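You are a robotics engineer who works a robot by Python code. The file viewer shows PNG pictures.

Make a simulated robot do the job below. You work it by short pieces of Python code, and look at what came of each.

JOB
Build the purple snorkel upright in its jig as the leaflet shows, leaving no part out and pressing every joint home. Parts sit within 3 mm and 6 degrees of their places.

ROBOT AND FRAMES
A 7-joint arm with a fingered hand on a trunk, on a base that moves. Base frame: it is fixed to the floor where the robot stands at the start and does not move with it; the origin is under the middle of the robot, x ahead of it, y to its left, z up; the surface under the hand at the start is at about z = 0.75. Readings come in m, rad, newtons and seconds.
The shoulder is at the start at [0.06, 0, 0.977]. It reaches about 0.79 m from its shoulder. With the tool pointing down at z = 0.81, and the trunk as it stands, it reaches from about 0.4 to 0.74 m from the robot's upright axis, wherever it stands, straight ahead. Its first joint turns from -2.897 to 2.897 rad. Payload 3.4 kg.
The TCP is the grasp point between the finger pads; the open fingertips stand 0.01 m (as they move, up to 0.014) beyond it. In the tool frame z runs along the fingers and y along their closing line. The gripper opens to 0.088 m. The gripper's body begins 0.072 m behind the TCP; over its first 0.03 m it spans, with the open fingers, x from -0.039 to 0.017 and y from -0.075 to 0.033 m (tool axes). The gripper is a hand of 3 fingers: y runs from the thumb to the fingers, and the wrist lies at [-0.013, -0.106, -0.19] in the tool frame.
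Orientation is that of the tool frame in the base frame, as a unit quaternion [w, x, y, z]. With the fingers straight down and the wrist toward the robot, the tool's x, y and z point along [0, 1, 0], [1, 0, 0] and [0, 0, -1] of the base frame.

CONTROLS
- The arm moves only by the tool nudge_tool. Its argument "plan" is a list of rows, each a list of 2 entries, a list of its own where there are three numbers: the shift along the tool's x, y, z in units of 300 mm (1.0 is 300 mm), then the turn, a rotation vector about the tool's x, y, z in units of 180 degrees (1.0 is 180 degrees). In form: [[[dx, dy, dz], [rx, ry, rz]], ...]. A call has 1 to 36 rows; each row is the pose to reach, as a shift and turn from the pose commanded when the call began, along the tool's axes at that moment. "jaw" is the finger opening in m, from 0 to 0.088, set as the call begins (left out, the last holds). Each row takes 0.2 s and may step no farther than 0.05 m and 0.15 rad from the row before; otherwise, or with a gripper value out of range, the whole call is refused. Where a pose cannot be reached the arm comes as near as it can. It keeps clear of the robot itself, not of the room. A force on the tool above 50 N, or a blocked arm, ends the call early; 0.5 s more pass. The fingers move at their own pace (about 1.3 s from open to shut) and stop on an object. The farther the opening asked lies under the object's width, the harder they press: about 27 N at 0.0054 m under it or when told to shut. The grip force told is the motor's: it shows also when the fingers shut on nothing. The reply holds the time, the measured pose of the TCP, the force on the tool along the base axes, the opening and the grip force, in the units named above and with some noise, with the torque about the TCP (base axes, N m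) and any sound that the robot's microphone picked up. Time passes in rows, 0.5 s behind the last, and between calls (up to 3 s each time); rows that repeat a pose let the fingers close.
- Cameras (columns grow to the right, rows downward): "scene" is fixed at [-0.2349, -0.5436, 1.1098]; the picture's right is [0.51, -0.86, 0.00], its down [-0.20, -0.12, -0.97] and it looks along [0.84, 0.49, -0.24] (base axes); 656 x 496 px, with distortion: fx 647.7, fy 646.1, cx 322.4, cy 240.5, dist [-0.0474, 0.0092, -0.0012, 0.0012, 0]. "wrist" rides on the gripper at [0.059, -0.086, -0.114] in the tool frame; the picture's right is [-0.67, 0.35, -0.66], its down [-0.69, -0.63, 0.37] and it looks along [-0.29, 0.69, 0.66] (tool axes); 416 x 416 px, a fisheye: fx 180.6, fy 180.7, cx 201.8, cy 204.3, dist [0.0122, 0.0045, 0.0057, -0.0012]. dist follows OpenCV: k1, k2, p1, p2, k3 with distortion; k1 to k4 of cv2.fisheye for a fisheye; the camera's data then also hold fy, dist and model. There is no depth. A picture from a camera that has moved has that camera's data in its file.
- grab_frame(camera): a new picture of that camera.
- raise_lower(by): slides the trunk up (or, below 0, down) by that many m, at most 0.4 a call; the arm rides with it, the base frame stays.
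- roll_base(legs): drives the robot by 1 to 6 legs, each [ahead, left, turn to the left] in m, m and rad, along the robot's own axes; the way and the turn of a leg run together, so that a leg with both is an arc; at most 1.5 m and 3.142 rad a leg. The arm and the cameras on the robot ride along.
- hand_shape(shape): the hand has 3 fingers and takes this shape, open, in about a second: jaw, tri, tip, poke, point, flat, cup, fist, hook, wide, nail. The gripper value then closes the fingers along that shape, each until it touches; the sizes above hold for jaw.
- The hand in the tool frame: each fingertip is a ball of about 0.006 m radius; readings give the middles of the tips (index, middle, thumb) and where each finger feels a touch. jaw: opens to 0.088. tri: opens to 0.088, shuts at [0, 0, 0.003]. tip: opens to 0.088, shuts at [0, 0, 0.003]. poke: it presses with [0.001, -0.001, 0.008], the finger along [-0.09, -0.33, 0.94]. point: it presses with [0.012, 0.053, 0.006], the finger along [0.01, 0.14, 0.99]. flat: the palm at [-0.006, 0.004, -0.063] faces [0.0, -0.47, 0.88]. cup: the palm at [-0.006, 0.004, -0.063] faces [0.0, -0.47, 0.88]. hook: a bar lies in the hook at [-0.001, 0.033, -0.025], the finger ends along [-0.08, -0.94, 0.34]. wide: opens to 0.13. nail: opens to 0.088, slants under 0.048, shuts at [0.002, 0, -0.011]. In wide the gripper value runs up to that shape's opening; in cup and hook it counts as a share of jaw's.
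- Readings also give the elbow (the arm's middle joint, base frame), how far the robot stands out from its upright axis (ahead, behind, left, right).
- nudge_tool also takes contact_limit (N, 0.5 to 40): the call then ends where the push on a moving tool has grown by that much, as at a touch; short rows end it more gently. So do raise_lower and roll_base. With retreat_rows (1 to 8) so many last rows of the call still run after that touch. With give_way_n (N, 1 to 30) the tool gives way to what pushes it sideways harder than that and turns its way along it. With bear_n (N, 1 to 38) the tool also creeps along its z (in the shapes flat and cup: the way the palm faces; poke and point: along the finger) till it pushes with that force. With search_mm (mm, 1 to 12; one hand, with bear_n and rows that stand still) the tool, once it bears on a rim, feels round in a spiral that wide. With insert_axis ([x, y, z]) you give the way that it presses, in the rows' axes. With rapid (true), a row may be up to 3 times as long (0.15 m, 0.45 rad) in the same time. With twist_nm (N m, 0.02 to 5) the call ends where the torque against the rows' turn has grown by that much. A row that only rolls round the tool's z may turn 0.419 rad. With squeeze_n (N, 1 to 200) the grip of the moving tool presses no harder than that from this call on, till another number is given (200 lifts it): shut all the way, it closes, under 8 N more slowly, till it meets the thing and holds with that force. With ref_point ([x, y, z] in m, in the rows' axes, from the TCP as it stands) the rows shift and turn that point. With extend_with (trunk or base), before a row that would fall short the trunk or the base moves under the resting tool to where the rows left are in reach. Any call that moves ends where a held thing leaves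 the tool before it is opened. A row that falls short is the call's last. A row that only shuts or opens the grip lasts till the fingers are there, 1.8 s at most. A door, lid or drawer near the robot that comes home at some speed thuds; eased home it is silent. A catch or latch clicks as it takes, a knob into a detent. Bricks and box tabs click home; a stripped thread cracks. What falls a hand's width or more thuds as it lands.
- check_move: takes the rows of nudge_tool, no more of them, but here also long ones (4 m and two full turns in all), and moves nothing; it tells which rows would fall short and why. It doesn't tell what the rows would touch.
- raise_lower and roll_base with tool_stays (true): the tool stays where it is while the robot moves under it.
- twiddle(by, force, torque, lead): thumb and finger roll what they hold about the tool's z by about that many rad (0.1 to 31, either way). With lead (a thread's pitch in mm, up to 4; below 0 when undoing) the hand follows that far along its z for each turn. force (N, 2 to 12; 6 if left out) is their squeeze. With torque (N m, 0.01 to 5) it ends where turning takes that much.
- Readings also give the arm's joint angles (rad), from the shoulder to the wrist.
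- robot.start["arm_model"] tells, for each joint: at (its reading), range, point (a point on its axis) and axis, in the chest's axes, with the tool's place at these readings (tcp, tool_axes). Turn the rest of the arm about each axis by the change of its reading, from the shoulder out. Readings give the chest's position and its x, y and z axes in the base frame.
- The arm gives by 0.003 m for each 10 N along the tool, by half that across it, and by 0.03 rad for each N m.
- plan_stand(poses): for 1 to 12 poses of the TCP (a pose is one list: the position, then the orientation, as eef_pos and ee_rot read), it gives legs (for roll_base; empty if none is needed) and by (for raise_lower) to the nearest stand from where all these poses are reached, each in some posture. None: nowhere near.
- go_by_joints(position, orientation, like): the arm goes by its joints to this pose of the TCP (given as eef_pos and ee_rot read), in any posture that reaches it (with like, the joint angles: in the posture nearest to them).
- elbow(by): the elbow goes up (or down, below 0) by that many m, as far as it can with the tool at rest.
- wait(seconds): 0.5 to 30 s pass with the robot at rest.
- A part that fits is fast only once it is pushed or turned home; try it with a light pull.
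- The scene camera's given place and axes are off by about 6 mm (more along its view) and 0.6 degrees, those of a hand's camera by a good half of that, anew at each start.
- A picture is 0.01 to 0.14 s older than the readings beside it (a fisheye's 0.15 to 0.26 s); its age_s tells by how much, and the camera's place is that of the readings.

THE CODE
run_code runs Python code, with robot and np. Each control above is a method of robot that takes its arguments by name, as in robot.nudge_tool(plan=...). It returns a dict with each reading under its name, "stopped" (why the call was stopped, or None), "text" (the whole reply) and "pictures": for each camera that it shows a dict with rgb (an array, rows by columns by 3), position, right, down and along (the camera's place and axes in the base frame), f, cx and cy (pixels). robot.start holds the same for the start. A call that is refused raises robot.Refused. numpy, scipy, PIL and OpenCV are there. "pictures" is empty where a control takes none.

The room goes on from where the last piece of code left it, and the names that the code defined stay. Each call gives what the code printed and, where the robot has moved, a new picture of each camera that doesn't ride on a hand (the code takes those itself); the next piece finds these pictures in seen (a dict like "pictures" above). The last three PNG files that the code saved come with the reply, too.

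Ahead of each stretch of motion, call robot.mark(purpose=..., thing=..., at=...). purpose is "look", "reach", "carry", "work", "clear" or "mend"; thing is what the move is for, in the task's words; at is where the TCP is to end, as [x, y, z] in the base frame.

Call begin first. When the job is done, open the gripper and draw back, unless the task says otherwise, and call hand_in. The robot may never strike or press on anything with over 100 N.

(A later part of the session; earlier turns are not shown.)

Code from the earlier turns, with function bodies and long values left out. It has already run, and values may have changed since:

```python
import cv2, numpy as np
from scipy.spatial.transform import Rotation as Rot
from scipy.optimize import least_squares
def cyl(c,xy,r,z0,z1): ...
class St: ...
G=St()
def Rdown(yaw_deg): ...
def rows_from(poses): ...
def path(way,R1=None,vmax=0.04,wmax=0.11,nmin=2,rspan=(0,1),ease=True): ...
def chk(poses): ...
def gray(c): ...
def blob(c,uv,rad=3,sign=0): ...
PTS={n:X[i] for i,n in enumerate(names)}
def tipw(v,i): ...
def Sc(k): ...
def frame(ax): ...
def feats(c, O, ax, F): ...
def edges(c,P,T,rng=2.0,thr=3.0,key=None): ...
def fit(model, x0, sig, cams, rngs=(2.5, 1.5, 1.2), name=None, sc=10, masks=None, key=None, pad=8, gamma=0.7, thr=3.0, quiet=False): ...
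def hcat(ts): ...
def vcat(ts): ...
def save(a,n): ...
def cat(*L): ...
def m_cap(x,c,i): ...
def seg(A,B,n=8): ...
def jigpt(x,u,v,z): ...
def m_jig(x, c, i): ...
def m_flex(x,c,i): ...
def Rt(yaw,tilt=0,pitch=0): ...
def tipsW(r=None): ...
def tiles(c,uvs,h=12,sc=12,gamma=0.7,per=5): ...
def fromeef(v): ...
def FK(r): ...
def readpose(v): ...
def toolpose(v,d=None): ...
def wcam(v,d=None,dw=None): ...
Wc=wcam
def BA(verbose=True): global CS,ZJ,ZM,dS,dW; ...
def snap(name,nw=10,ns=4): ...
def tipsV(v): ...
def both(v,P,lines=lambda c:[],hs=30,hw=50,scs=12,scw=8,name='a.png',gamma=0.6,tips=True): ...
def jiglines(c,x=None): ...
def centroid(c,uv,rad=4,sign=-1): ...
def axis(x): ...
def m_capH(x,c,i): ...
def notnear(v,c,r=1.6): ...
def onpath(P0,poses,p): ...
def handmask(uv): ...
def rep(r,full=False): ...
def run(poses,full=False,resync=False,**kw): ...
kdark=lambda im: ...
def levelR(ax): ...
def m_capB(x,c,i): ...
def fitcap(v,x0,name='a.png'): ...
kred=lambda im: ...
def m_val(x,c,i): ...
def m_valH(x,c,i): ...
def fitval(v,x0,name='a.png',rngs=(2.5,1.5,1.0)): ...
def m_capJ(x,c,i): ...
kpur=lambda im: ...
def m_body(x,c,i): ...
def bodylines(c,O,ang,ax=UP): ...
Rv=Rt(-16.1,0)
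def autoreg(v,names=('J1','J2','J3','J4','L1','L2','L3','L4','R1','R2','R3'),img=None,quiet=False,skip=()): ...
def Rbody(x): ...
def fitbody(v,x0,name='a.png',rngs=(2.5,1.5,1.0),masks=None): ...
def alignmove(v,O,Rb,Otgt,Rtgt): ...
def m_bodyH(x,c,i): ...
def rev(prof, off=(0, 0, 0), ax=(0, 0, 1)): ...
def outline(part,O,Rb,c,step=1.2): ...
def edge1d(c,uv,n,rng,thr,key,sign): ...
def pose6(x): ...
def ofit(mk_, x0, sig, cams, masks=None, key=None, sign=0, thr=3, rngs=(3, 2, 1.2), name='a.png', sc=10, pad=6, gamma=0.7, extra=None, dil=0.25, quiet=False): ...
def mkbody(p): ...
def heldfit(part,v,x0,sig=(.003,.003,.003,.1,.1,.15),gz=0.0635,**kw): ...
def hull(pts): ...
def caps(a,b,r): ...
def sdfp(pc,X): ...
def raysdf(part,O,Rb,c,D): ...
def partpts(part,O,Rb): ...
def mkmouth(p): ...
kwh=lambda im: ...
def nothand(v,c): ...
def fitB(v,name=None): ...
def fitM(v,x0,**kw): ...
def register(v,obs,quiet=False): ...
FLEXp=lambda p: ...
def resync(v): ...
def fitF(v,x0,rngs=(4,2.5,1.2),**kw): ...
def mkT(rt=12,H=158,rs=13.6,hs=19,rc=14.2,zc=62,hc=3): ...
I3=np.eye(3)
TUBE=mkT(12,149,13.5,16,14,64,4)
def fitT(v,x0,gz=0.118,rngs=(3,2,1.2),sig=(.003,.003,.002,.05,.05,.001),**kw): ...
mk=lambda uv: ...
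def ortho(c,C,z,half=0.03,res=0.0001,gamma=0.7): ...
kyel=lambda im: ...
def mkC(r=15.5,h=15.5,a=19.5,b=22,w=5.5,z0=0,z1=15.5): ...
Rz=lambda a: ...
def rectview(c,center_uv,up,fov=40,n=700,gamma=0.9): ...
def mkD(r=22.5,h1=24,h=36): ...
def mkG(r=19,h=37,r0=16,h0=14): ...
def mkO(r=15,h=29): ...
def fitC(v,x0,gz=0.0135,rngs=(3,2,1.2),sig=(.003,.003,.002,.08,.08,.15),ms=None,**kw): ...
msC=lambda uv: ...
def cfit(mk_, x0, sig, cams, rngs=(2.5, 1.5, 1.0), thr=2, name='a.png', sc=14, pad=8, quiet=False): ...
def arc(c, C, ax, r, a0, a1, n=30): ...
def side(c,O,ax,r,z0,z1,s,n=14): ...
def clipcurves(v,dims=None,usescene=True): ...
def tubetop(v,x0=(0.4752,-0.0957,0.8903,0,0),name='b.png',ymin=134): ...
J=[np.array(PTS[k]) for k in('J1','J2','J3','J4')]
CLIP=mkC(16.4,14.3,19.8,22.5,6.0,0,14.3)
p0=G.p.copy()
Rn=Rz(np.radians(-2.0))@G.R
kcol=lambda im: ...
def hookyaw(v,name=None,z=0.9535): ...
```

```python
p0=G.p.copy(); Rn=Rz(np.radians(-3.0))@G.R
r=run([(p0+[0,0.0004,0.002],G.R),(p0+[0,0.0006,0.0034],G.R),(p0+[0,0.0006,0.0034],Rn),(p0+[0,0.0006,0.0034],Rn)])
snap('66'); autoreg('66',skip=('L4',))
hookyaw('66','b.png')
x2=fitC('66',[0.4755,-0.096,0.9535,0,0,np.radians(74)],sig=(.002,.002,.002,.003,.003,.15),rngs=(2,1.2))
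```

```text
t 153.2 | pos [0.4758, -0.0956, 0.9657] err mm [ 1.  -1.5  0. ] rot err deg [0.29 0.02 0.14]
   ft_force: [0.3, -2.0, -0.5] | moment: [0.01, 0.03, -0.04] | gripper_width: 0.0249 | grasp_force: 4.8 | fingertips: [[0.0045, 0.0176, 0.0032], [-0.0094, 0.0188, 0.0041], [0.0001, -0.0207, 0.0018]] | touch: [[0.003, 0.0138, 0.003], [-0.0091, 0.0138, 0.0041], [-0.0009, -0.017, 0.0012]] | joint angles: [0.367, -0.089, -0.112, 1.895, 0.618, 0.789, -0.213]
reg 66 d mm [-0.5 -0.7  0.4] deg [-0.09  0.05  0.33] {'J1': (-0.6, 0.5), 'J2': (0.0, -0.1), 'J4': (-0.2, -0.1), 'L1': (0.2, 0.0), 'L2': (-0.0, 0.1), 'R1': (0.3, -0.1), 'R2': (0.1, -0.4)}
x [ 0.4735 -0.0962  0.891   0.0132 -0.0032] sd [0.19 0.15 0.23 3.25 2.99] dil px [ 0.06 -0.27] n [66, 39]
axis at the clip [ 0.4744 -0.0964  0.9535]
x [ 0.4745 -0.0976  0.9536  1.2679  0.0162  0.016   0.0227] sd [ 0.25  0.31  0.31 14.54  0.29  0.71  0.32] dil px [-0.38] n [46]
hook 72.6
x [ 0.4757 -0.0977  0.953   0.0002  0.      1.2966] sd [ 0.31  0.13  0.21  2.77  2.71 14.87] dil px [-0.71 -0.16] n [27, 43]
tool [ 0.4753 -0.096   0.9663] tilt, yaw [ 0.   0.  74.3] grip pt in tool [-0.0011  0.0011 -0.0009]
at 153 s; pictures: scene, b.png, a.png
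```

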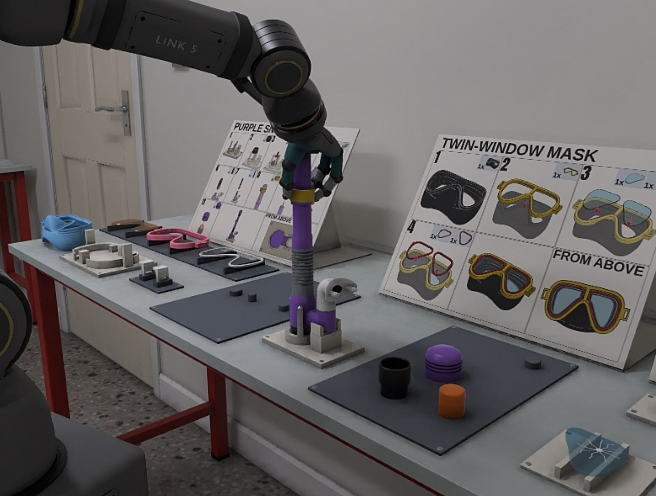

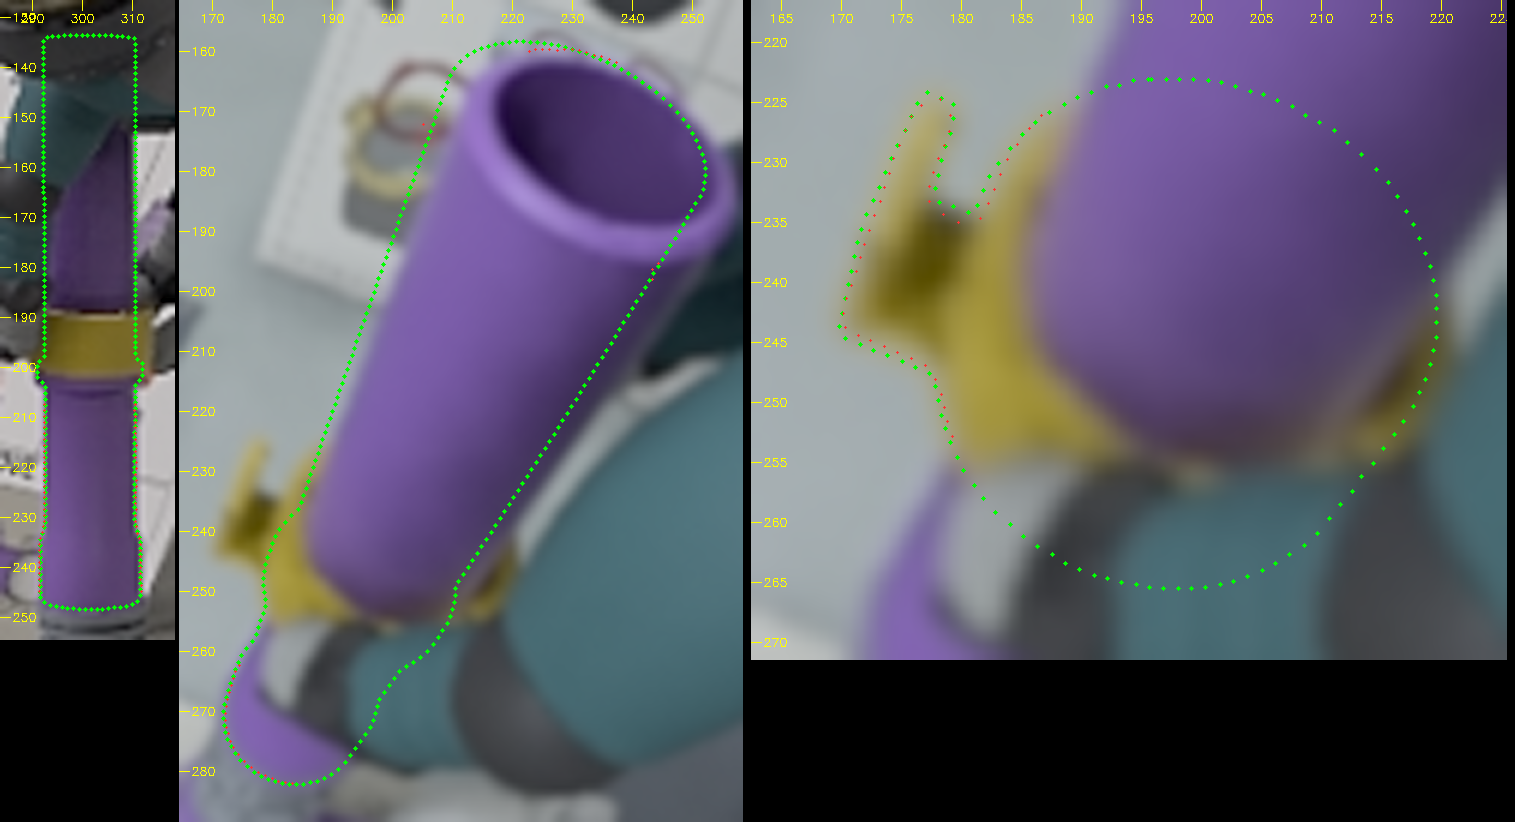

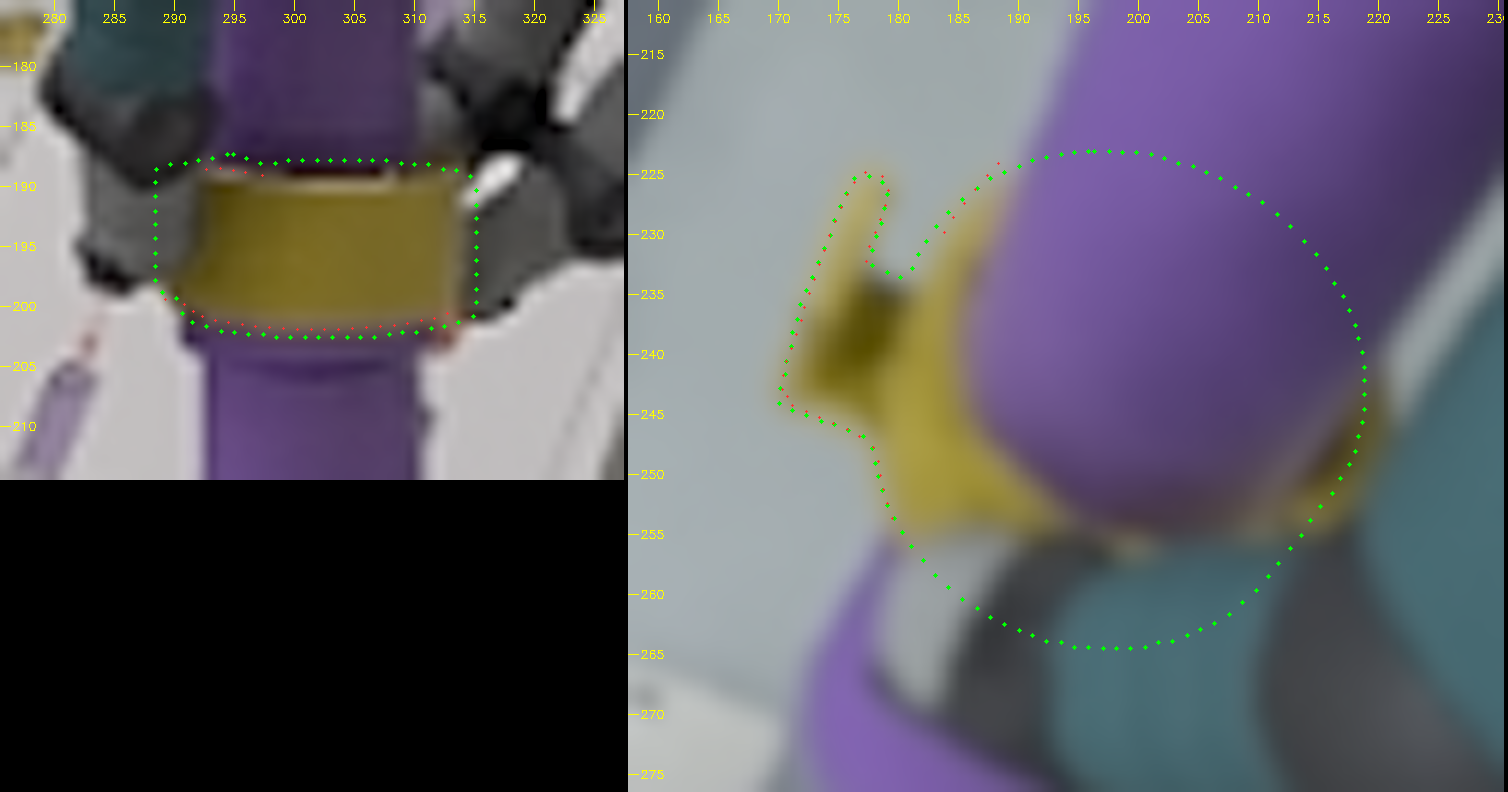

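```python
def IK(p,R,q3=-0.12,q0=None,dz=0):
    base=dict(G.last); base['chest position']=np.array(G.last['chest position'])+[0,0,dz]
    def f(q):
        base['joint angles']=q; P,Q=FK(base)
        return np.r_[(P-p)*10,Rot.from_matrix(Q@R.T).as_rotvec(),0.3*(q[2]-q3)]
    s=least_squares(f,G.last['joint angles'] if q0 is None else q0); return s.x.round(2),round(s.cost,6)
for name,p in(('cage',(0.3962,-0.2706,0.785)),('float',(0.3835,-0.3445,0.78)),('dome',(0.471,-0.3028,0.772)),('top',(0.475,-0.0956,1.08)),('top2',(0.475,-0.0956,1.13))):
    for yaw,tilt in((-16,0),(-30,0),(-38,0)):
        print(name,yaw,IK(np.array(p),Rt(yaw,tilt),q0=[0.5,0.3,-0.12,1.6,0.1,0.6,0]))
```

```text
cage -16 (array([ 0.72,  0.21, -0.12,  2.09,  0.93,  0.44, -1.33]), 0.0)
cage -30 (array([ 0.65,  0.17, -0.12,  2.14,  0.7 ,  0.26, -0.87]), 0.0)
cage -38 (array([ 0.61,  0.16, -0.12,  2.16,  0.28,  0.19, -0.32]), 0.0)
float -16 (array([ 0.88,  0.39, -0.12,  1.86,  0.92,  0.57, -1.41]), 0.0)
float -30 (array([ 0.82,  0.33, -0.12,  1.94,  0.83,  0.38, -1.1 ]), 0.0)
float -38 (array([ 0.79,  0.31, -0.12,  1.96,  0.65,  0.29, -0.8 ]), 0.0)
dome -16 (array([ 0.65,  0.48, -0.12,  1.74,  0.82,  0.45, -1.13]), 0.0)
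dome -30 (array([ 0.59,  0.45, -0.12,  1.8 ,  0.53,  0.3 , -0.62]), 0.0)
dome -38 (array([ 0.56,  0.44, -0.12,  1.81,  0.17,  0.25, -0.14]), 0.0)
top -16 (array([ 0.12, -0.04, -0.12,  1.39, -0.03,  1.14,  0.04]), 0.0)
top -30 (array([ 0.04, -0.03, -0.12,  1.39, -0.23,  1.18,  0.38]), 0.0)
top -38 (array([ 0.  , -0.01, -0.12,  1.37, -0.34,  1.23,  0.56]), 0.0)
top2 -16 (array([ 0.14,  0.05, -0.12,  1.12, -0.01,  1.33,  0.02]), 0.0)
top2 -30 (array([ 0.06,  0.06, -0.12,  1.11, -0.2 ,  1.36,  0.33]), 0.0)
top2 -38 (array([ 0.02,  0.08, -0.12,  1.08, -0.3 ,  1.41,  0.49]), 0.0)
at 153 s; pictures: none, as the robot has not moved
```

```python
robot.mark(purpose='clear',thing='yellow clip',at=[0.462,-0.14,0.972])
p0=G.p.copy()
r=run([(p0,G.R),(p0,G.R)],jaw=0.046,squeeze_n=11)
GP=np.array([0.3962,-0.2706,ZM])
if r['gripper_width']>0.038:
    robot.mark(purpose='reach',thing='black cage',at=[GP[0],GP[1],0.818])
    e=-G.R[:,0]*[1,1,0]; e/=np.linalg.norm(e)
    poses=path([p0+0.02*e+[0,0,0.002],p0+0.047*e+[0,0,0.004],[0.425,-0.215,0.94],[0.399,-0.266,0.86],[GP[0],GP[1],0.818]],Rv,vmax=0.025,rspan=(0.2,0.9))
    print(len(poses)); c=chk(poses)
    if 'every row is in reach' in c['text']: r=run(poses,full=True)
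snap('67'); autoreg('67',skip=('L4',))
both('67',GP+[0,0,0.04],lambda c:cyl(c,GP,0.018,ZM+0.016,ZM+0.037),hs=40,hw=60,scs=10,scw=7)
```

```text
t 154.7 | pos [0.4756, -0.0958, 0.9656] err mm [ 0.8 -1.7 -0.1] rot err deg [0.29 0.02 0.14]
   ft_force: [-0.1, 0.0, -0.6] | mean force: [0.01, -0.09, 0.17] | moment: [-0.01, 0.0, 0.02] | gripper_width: 0.0452 | grasp_force: 0.1 | fingertips: [[0.0055, 0.0284, 0.004], [-0.009, 0.0288, 0.0033], [-0.0011, -0.0297, 0.003]] | joint angles: [0.367, -0.091, -0.112, 1.895, 0.62, 0.789, -0.215]
15
every row is in reach
fingertips at the last pose, as now bent (base frame): [[0.426, -0.275, 0.813], [0.422, -0.289, 0.814], [0.367, -0.265, 0.814]]
t: 158.2
eef_pos: [0.3949, -0.2729, 0.8179]
ee_rot: [-0.004, 0.799, 0.601, 0.001]
ft_force: [-0.4, 0.2, -0.3]
moment: [0.0, 0.0, -0.03]
gripper_width: 0.0452
grasp_force: 0.0
shape: jaw
fingertips: [[0.0055, 0.0284, 0.004], [-0.009, 0.0288, 0.0033], [-0.0011, -0.0297, 0.003]]
joint angles: [0.56, 0.157, -0.291, 2.037, 0.792, 0.529, -1.164]
elbow: [0.1175, -0.0453, 1.1579]
joints allow a turn about the tool's z of: [0.175, -2.618]
trunk travel left (down, up): [-0.38, 0.21]
robot x, y, heading: [-0.0003, 0.0029, 0.004]
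stands out: [0.45, 0.245, 0.24, 0.31]
chest position: [-0.0006, 0.0002, 0.9075]
chest axes: [[1.0, 0.0, 0.0005], [0.0, 1.0, -0.0001], [-0.0005, 0.0001, 1.0]]
reg 67 d mm [1.4 0.6 1.4] deg [-0.02  0.    0.11] {'J2': (-0.0, -0.0), 'R1': (-0.1, 0.0), 'R2': (0.3, -0.2)}
at 158 s; pictures: scene, a.png
```

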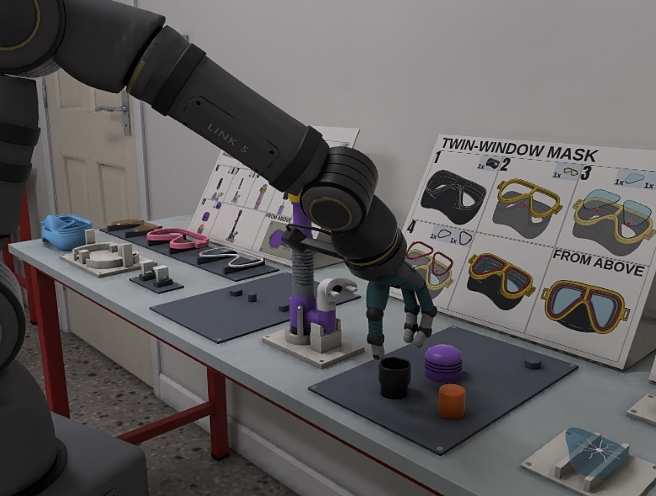

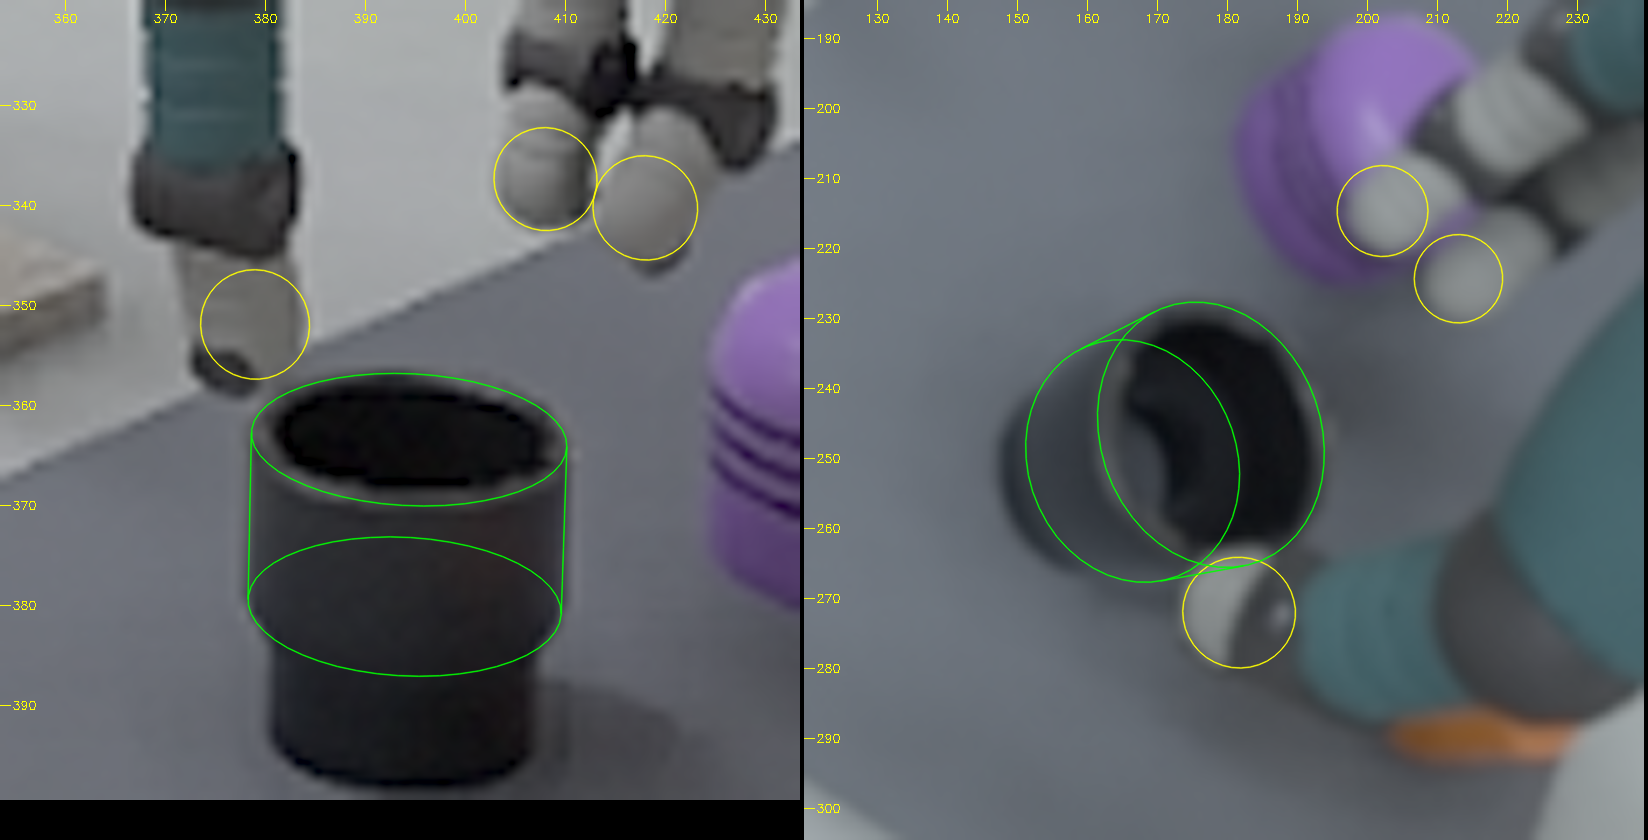

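```python
resync('67')
lum=lambda im:im.mean(2)
xG=ofit(lambda x:(mkG(*(x[2:]*1000)),np.array([x[0],x[1],ZM]),I3),[0.3962,-0.2706,.018,.037,.0153,.0133],[.002,.002,.001,.002,.001,.002],[Sc('67'),Wc('67')],masks=[notnear('67',Sc('67'),1.3),nothand('67',Wc('67'))],key=lum,sign=-1,thr=2,sc=10,rngs=(2,1.2),name='b.png')
CAGE=mkG(*(xG[2:]*1000))
def fitG(v,x0,gz=0.029,rngs=(3,2,1.2),sig=(.003,.003,.002,.06,.06,.001),ms=None,key=lum,**kw):
    m1=notnear(v,Sc(v),1.3)
    return heldfit(CAGE,v,x0,sig=sig,thr=2,sc=[10,10],pad=12,gz=gz,rngs=rngs,key=key,sign=-1,masks=[(lambda uv:m1(uv)&ms(uv)) if ms else m1,nothand(v,Wc(v))],**kw)
tg=np.array([xG[0],xG[1],0])+0.0012*Rv[:,0]*[1,1,0]+0.0008*Rv[:,1]*[1,1,0]
robot.mark(purpose='reach',thing='black cage',at=[tg[0],tg[1],0.7855])
r=run(path([tg+[0,0,0.803],tg+[0,0,0.7855]],Rv,vmax=0.009),jaw=0.045,contact_limit=3)
snap('68'); autoreg('68',skip=('L4',)); x=fitG('68',[xG[0],xG[1],ZM,0,0,0],sig=(.003,.003,.0007,.003,.003,.001))
```

```text
x [ 0.3967 -0.2705  0.0178  0.0348  0.0151  0.0143] sd [0.16 0.09 0.2  0.29 0.24 0.62] dil px [0.47 0.  ] n [98, 75]
t 160.0 | pos [0.3984, -0.2689, 0.7849] err mm [ 0.6  0.6 -0.6] rot err deg [0.18 0.14 0.  ]
   ft_force: [-0.9, 0.4, -0.4] | moment: [0.03, -0.01, -0.03] | gripper_width: 0.0452 | grasp_force: 0.0 | fingertips: [[0.0055, 0.0284, 0.004], [-0.009, 0.0288, 0.0033], [-0.0005, -0.0297, 0.003]] | joint angles: [0.599, 0.218, -0.241, 2.082, 0.965, 0.449, -1.344]
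reg 68 d mm [ 0.1 -0.2  0.5] deg [-0.02  0.01  0.08] {'J2': (0.0, -0.0), 'R1': (-0.1, 0.1), 'R2': (0.1, -0.1)}
x [ 0.3966 -0.2706  0.7543  0.0019 -0.0004  0.    ] sd [0.14 0.1  0.18 3.44 2.56 1.  ] dil px [0.35 0.14] n [61, 52]
tool [ 0.3976 -0.2691  0.7846] tilt, yaw [ 0.1 -0.   0. ] grip pt in tool [-0.0017 -0.0005  0.0013]
at 160 s; pictures: scene, b.png, a.png
```

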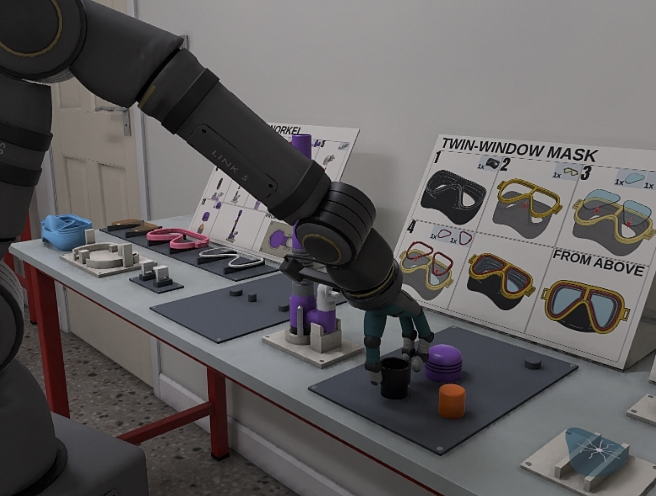

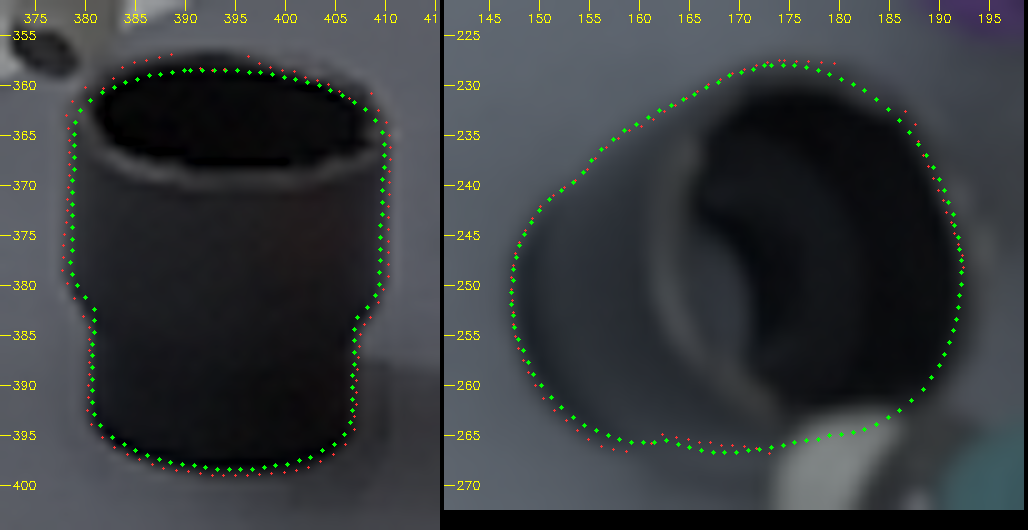

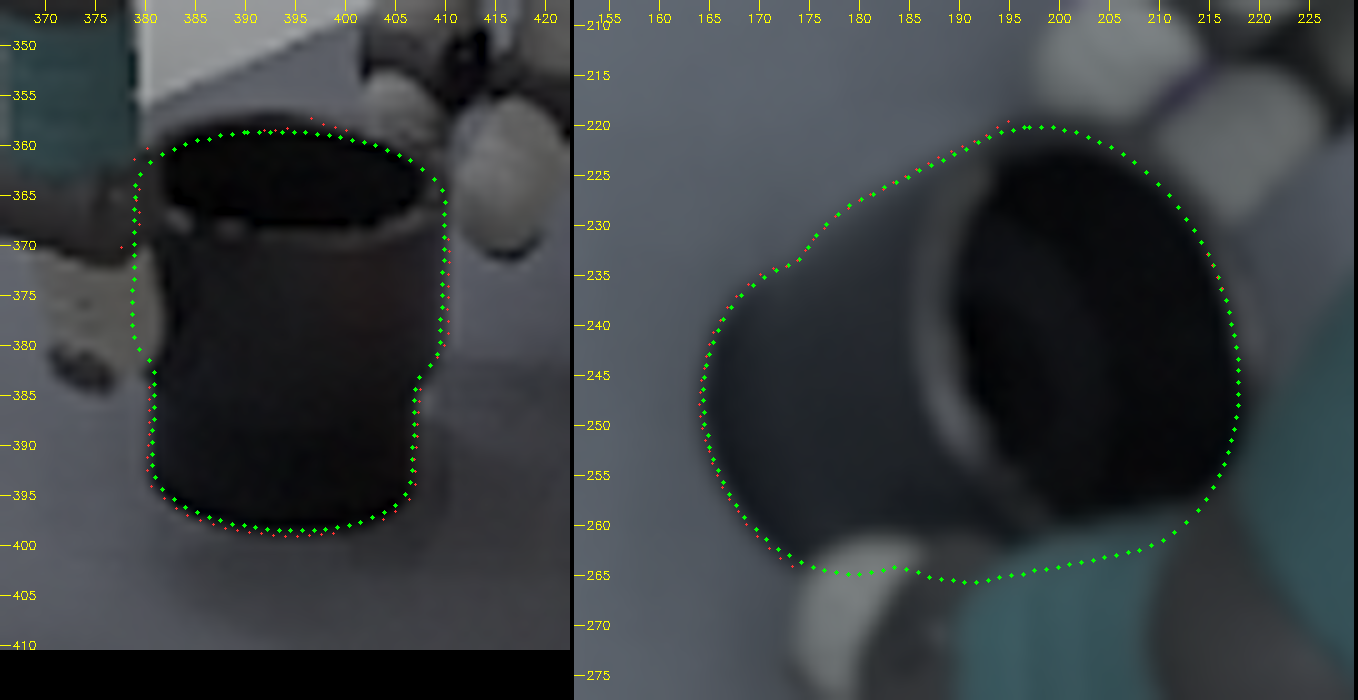

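```python
CAGE=mkG(18,37,15.3,14)
r=run([(G.p,G.R)],jaw=0.0,squeeze_n=11)
snap('69'); autoreg('69',skip=('L4',)); x=fitG('69',[0.3966,-0.2706,ZM,0,0,0],name='b.png')
ok=r.get('touch') and sum(t is not None for t in r['touch'])==3
if ok:
    robot.mark(purpose='carry',thing='black cage',at=[0.4762,-0.0945,1.083])
    p0=G.p.copy()
    r=run(path([p0+[0,0,0.022]],vmax=0.008))
    if not r['stopped'] and r.get('touch') and sum(t is not None for t in r['touch'])>=2:
        poses=path([[0.400,-0.264,0.86],[0.418,-0.225,1.0],[0.448,-0.155,1.08],[0.471,-0.106,1.089],[0.4762,-0.0945,1.083]],Rv,vmax=0.03)
        print(len(poses)); c=chk(poses)
        if 'every row is in reach' in c['text']: r=run(poses,full=True)
    snap('70'); autoreg('70',skip=('L4',))
    both('70',np.array([0.475,-0.0956,1.05]),lambda c:cyl(c,(0.4751,-0.0958),0.012,1.0,1.039),hs=40,hw=55,scs=10,scw=7)
```

```text
t 161.3 | pos [0.3984, -0.2688, 0.7848] err mm [ 0.6  0.7 -0.7] rot err deg [-0. -0.  0.]
   ft_force: [-0.3, 0.1, 0.0] | mean force: [0.06, 0.04, -0.07] | moment: [0.01, 0.01, 0.02] | gripper_width: 0.0315 | grasp_force: 11.0 | fingertips: [[0.0056, 0.0209, 0.0036], [-0.01, 0.021, 0.0029], [0.0004, -0.0228, 0.0024]] | touch: [[0.0045, 0.0182, 0.0035], [-0.0076, 0.0182, 0.0025], [0.0001, -0.0193, 0.0017]] | joint angles: [0.599, 0.218, -0.241, 2.084, 0.965, 0.449, -1.346]
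reg 69 d mm [ 0.2 -0.2 -0.8] deg [-0.01 -0.01  0.12] {'J2': (-0.0, -0.0), 'R1': (-0.0, 0.1), 'R2': (0.0, -0.2)}
x [ 0.3962 -0.2707  0.7547 -0.0018 -0.0163 -0.    ] sd [ 0.19  0.15  0.15 12.18  9.43  1.  ] dil px [0.15 0.04] n [75, 44]
tool [ 0.3977 -0.269   0.7833] tilt, yaw [-0.1 -0.9 -0. ] grip pt in tool [-0.0025 -0.0009 -0.0004]
t 162.6 | pos [0.3968, -0.2703, 0.8062] err mm [-1.  -0.8 -1.3] rot err deg [-0. -0.  0.]
   ft_force: [-0.4, -0.2, -0.2] | moment: [-0.02, -0.03, 0.01] | gripper_width: 0.0306 | grasp_force: 11.2 | fingertips: [[0.0067, 0.0203, 0.0042], [-0.01, 0.021, 0.0029], [0.0004, -0.0228, 0.0024]] | touch: [[0.0037, 0.0169, 0.0051], [-0.0083, 0.0184, 0.0031], [0.0006, -0.0184, 0.0017]] | joint angles: [0.571, 0.175, -0.272, 2.058, 0.853, 0.49, -1.227]
17
every row is in reach
fingertips at the last pose, as now bent (base frame): [[0.498, -0.094, 1.078], [0.494, -0.109, 1.079], [0.454, -0.088, 1.08]]
t: 166.5
eef_pos: [0.4773, -0.0939, 1.0816]
ee_rot: [-0.001, 0.799, 0.601, -0.001]
ft_force: [-0.9, 0.0, -0.1]
moment: [-0.02, 0.0, 0.0]
gripper_width: 0.0306
grasp_force: 11.2
shape: jaw
fingertips: [[0.006, 0.0206, 0.0042], [-0.0089, 0.0208, 0.0035], [0.0004, -0.0228, 0.0024]]
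touch: [[0.0037, 0.017, 0.0045], [-0.0075, 0.0177, 0.0021], [0.0002, -0.0194, 0.0033]]
joint angles: [0.253, -0.03, 0.01, 1.375, -0.028, 1.152, 0.042]
elbow: [0.0848, -0.0023, 1.17]
joints allow a turn about the tool's z of: [1.396, -1.396]
trunk travel left (down, up): [-0.38, 0.21]
robot x, y, heading: [-0.0003, 0.0029, 0.004]
stands out: [0.526, 0.245, 0.24, 0.237]
chest position: [-0.0006, 0.0005, 0.9074]
chest axes: [[1.0, 0.0, 0.0004], [0.0, 1.0, -0.0004], [-0.0004, 0.0004, 1.0]]
reg 70 d mm [-0.6 -1.7  0.6] deg [-0.15  0.06 -0.02] {'J1': (-0.2, -0.0), 'J2': (0.1, 0.3), 'J4': (0.1, -0.1), 'L1': (0.2, -0.0), 'R1': (-0.0, 0.1)}
at 166 s; pictures: scene, b.png, a.png
```

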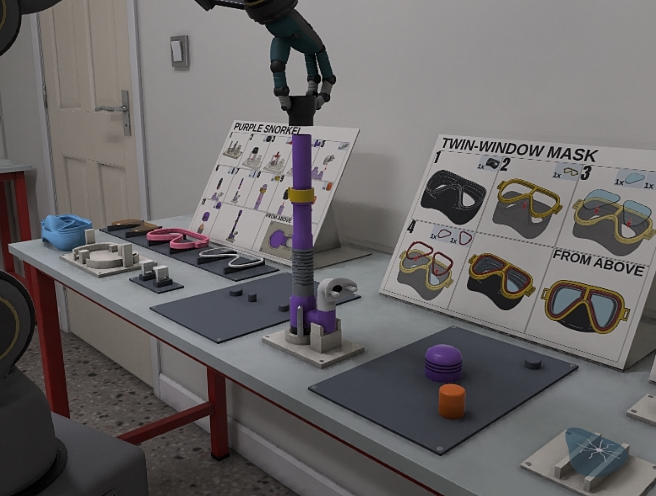

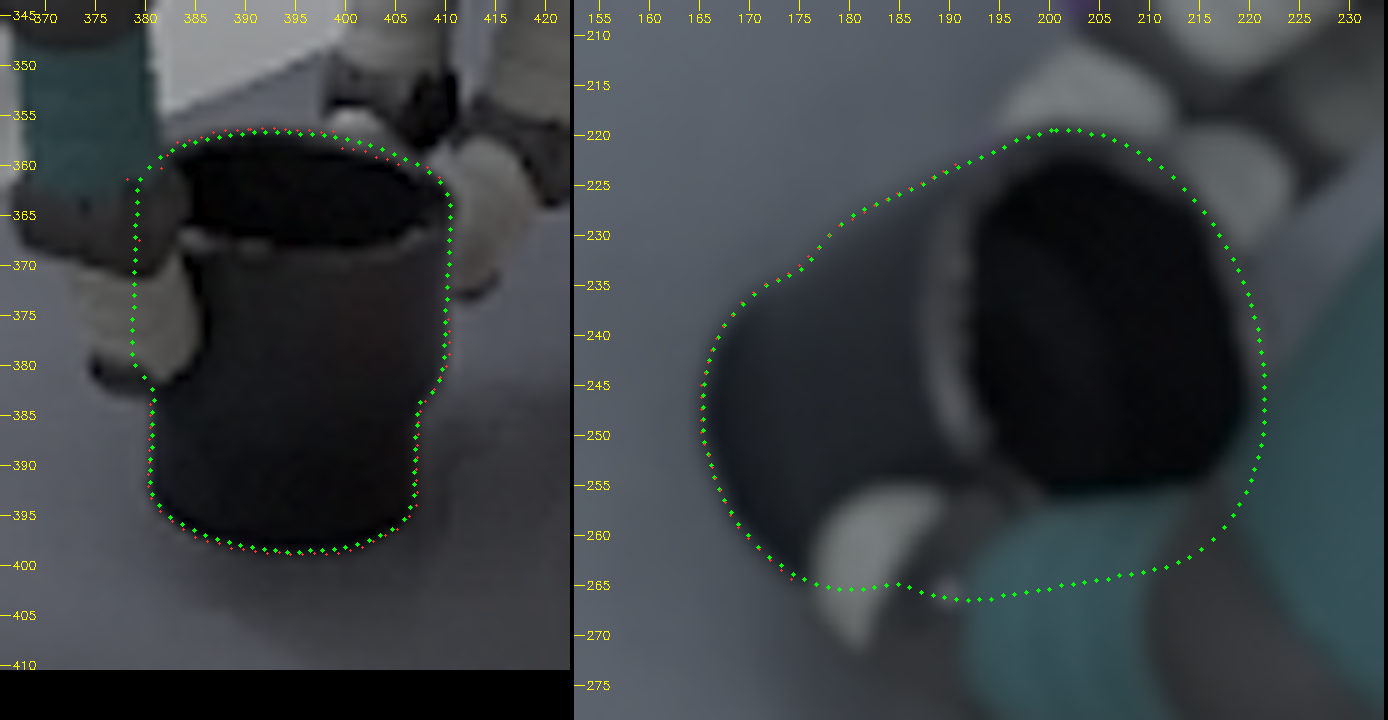

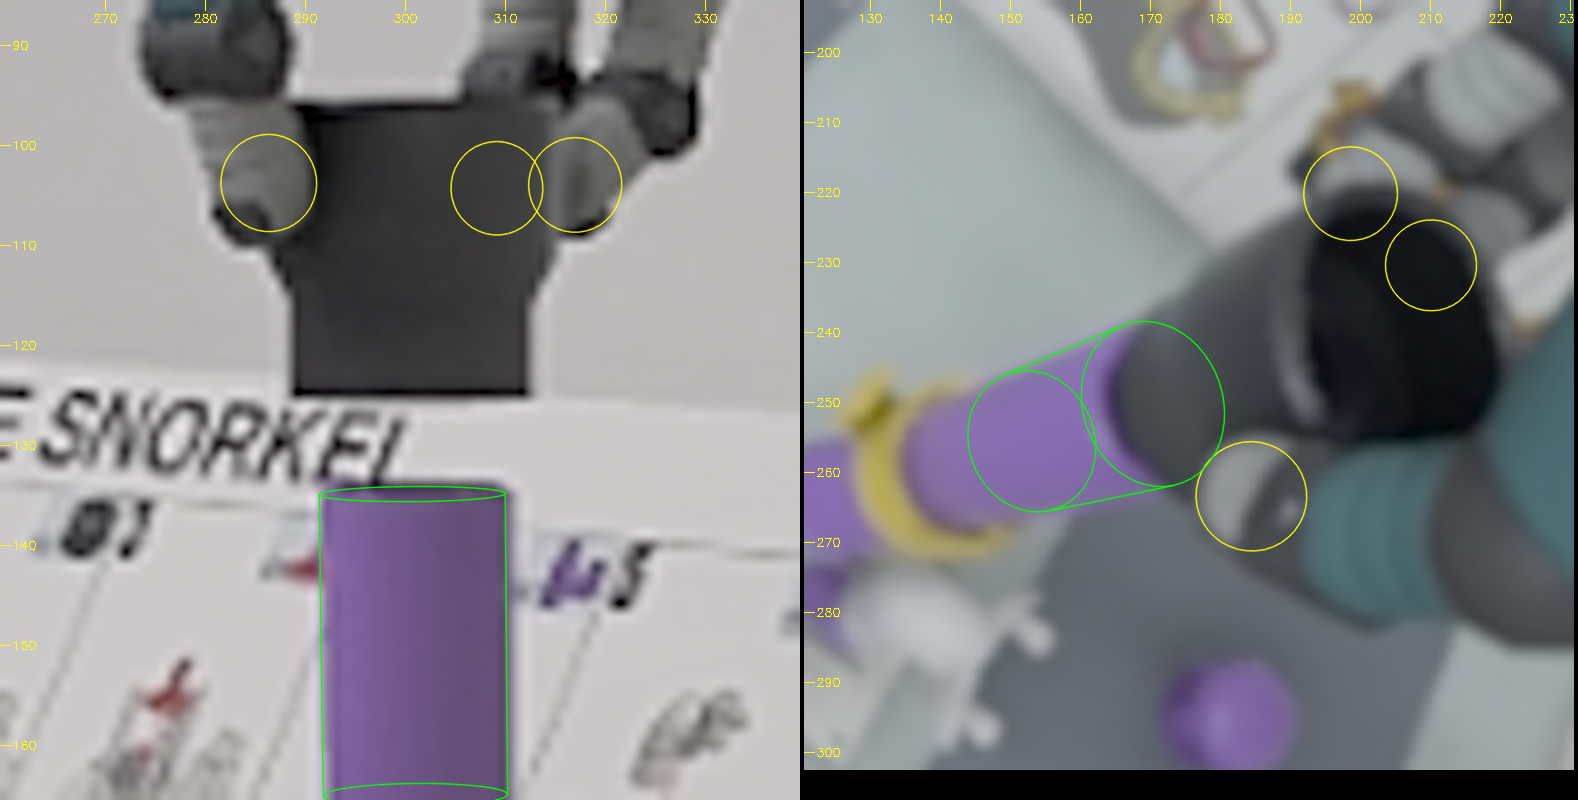

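```python
xg=fitG('70',[0.4752,-0.096,1.052,0,0,0],name=None); t1=ofit.tile
cs,cw=Sc('70'),Wc('70')
def tubetop(v,ymin=131,xmax=168):
    cs,cw=Sc(v),Wc(v)
    xt=ofit(lambda x:(TUBE,*pose6(np.r_[x,0])),(0.4752,-0.0957,0.8903,0,0),(.0006,.0006,.0005,.01,.01),[cs,cw],masks=[lambda uv:(uv[:,1]<245)&(uv[:,1]>ymin)&((uv[:,1]<185)|(uv[:,1]>206)),lambda uv:(uv[:,0]>148)&(uv[:,0]<xmax)],key=kpur,sign=1,thr=3,rngs=(2,1.2),sc=[5,10],name=None)
    print('tube top',xt[:3]+0.149*axis(xt)); return xt
xt=tubetop('70'); t2=ofit.tile
C=xt[:3]+axis(xt)*(0.9535-xt[2])
x=ofit(lambda x:(CLIP,x[:3],Rz(x[3])),[*C,np.radians(73)],[.0005,.0005,.0005,.15],[cs,cw],masks=[lambda uv:np.abs(uv[:,0]-301)>10,lambda uv:(uv[:,0]<143)|((uv[:,1]>268)&(uv[:,0]<150))],key=kyel,sign=1,thr=3,rngs=(2,1.2),sc=12,name=None)
print('hook',np.degrees(x[3])); t3=hcat([ofit.tile,ortho(cw,C,0.9535+0.0145,res=0.00012)])
save(vcat([t1,t2,t3]),'a.png')
```

```text
x [ 0.473  -0.0971  1.0517  0.0283  0.0186 -0.    ] sd [ 0.24  0.19  0.17 11.38  8.58  1.  ] dil px [ 0.14 -0.05] n [69, 44]
tool [ 0.4755 -0.0954  1.0814] tilt, yaw [ 1.6  1.1 -0. ] grip pt in tool [-0.0016 -0.0013  0.0007]
x [ 0.475  -0.0958  0.8895 -0.     -0.0049] sd [0.4  0.27 0.23 3.29 2.24] dil px [0.16 0.02] n [163, 35]
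tube top [ 0.475  -0.0965  1.0385]
x [ 0.4745 -0.0963  0.954   1.2656] sd [ 0.21  0.18  0.28 22.15] dil px [-0.22 -0.05] n [26, 51]
hook 72.51284794578457
at 166 s; pictures: a.png
```

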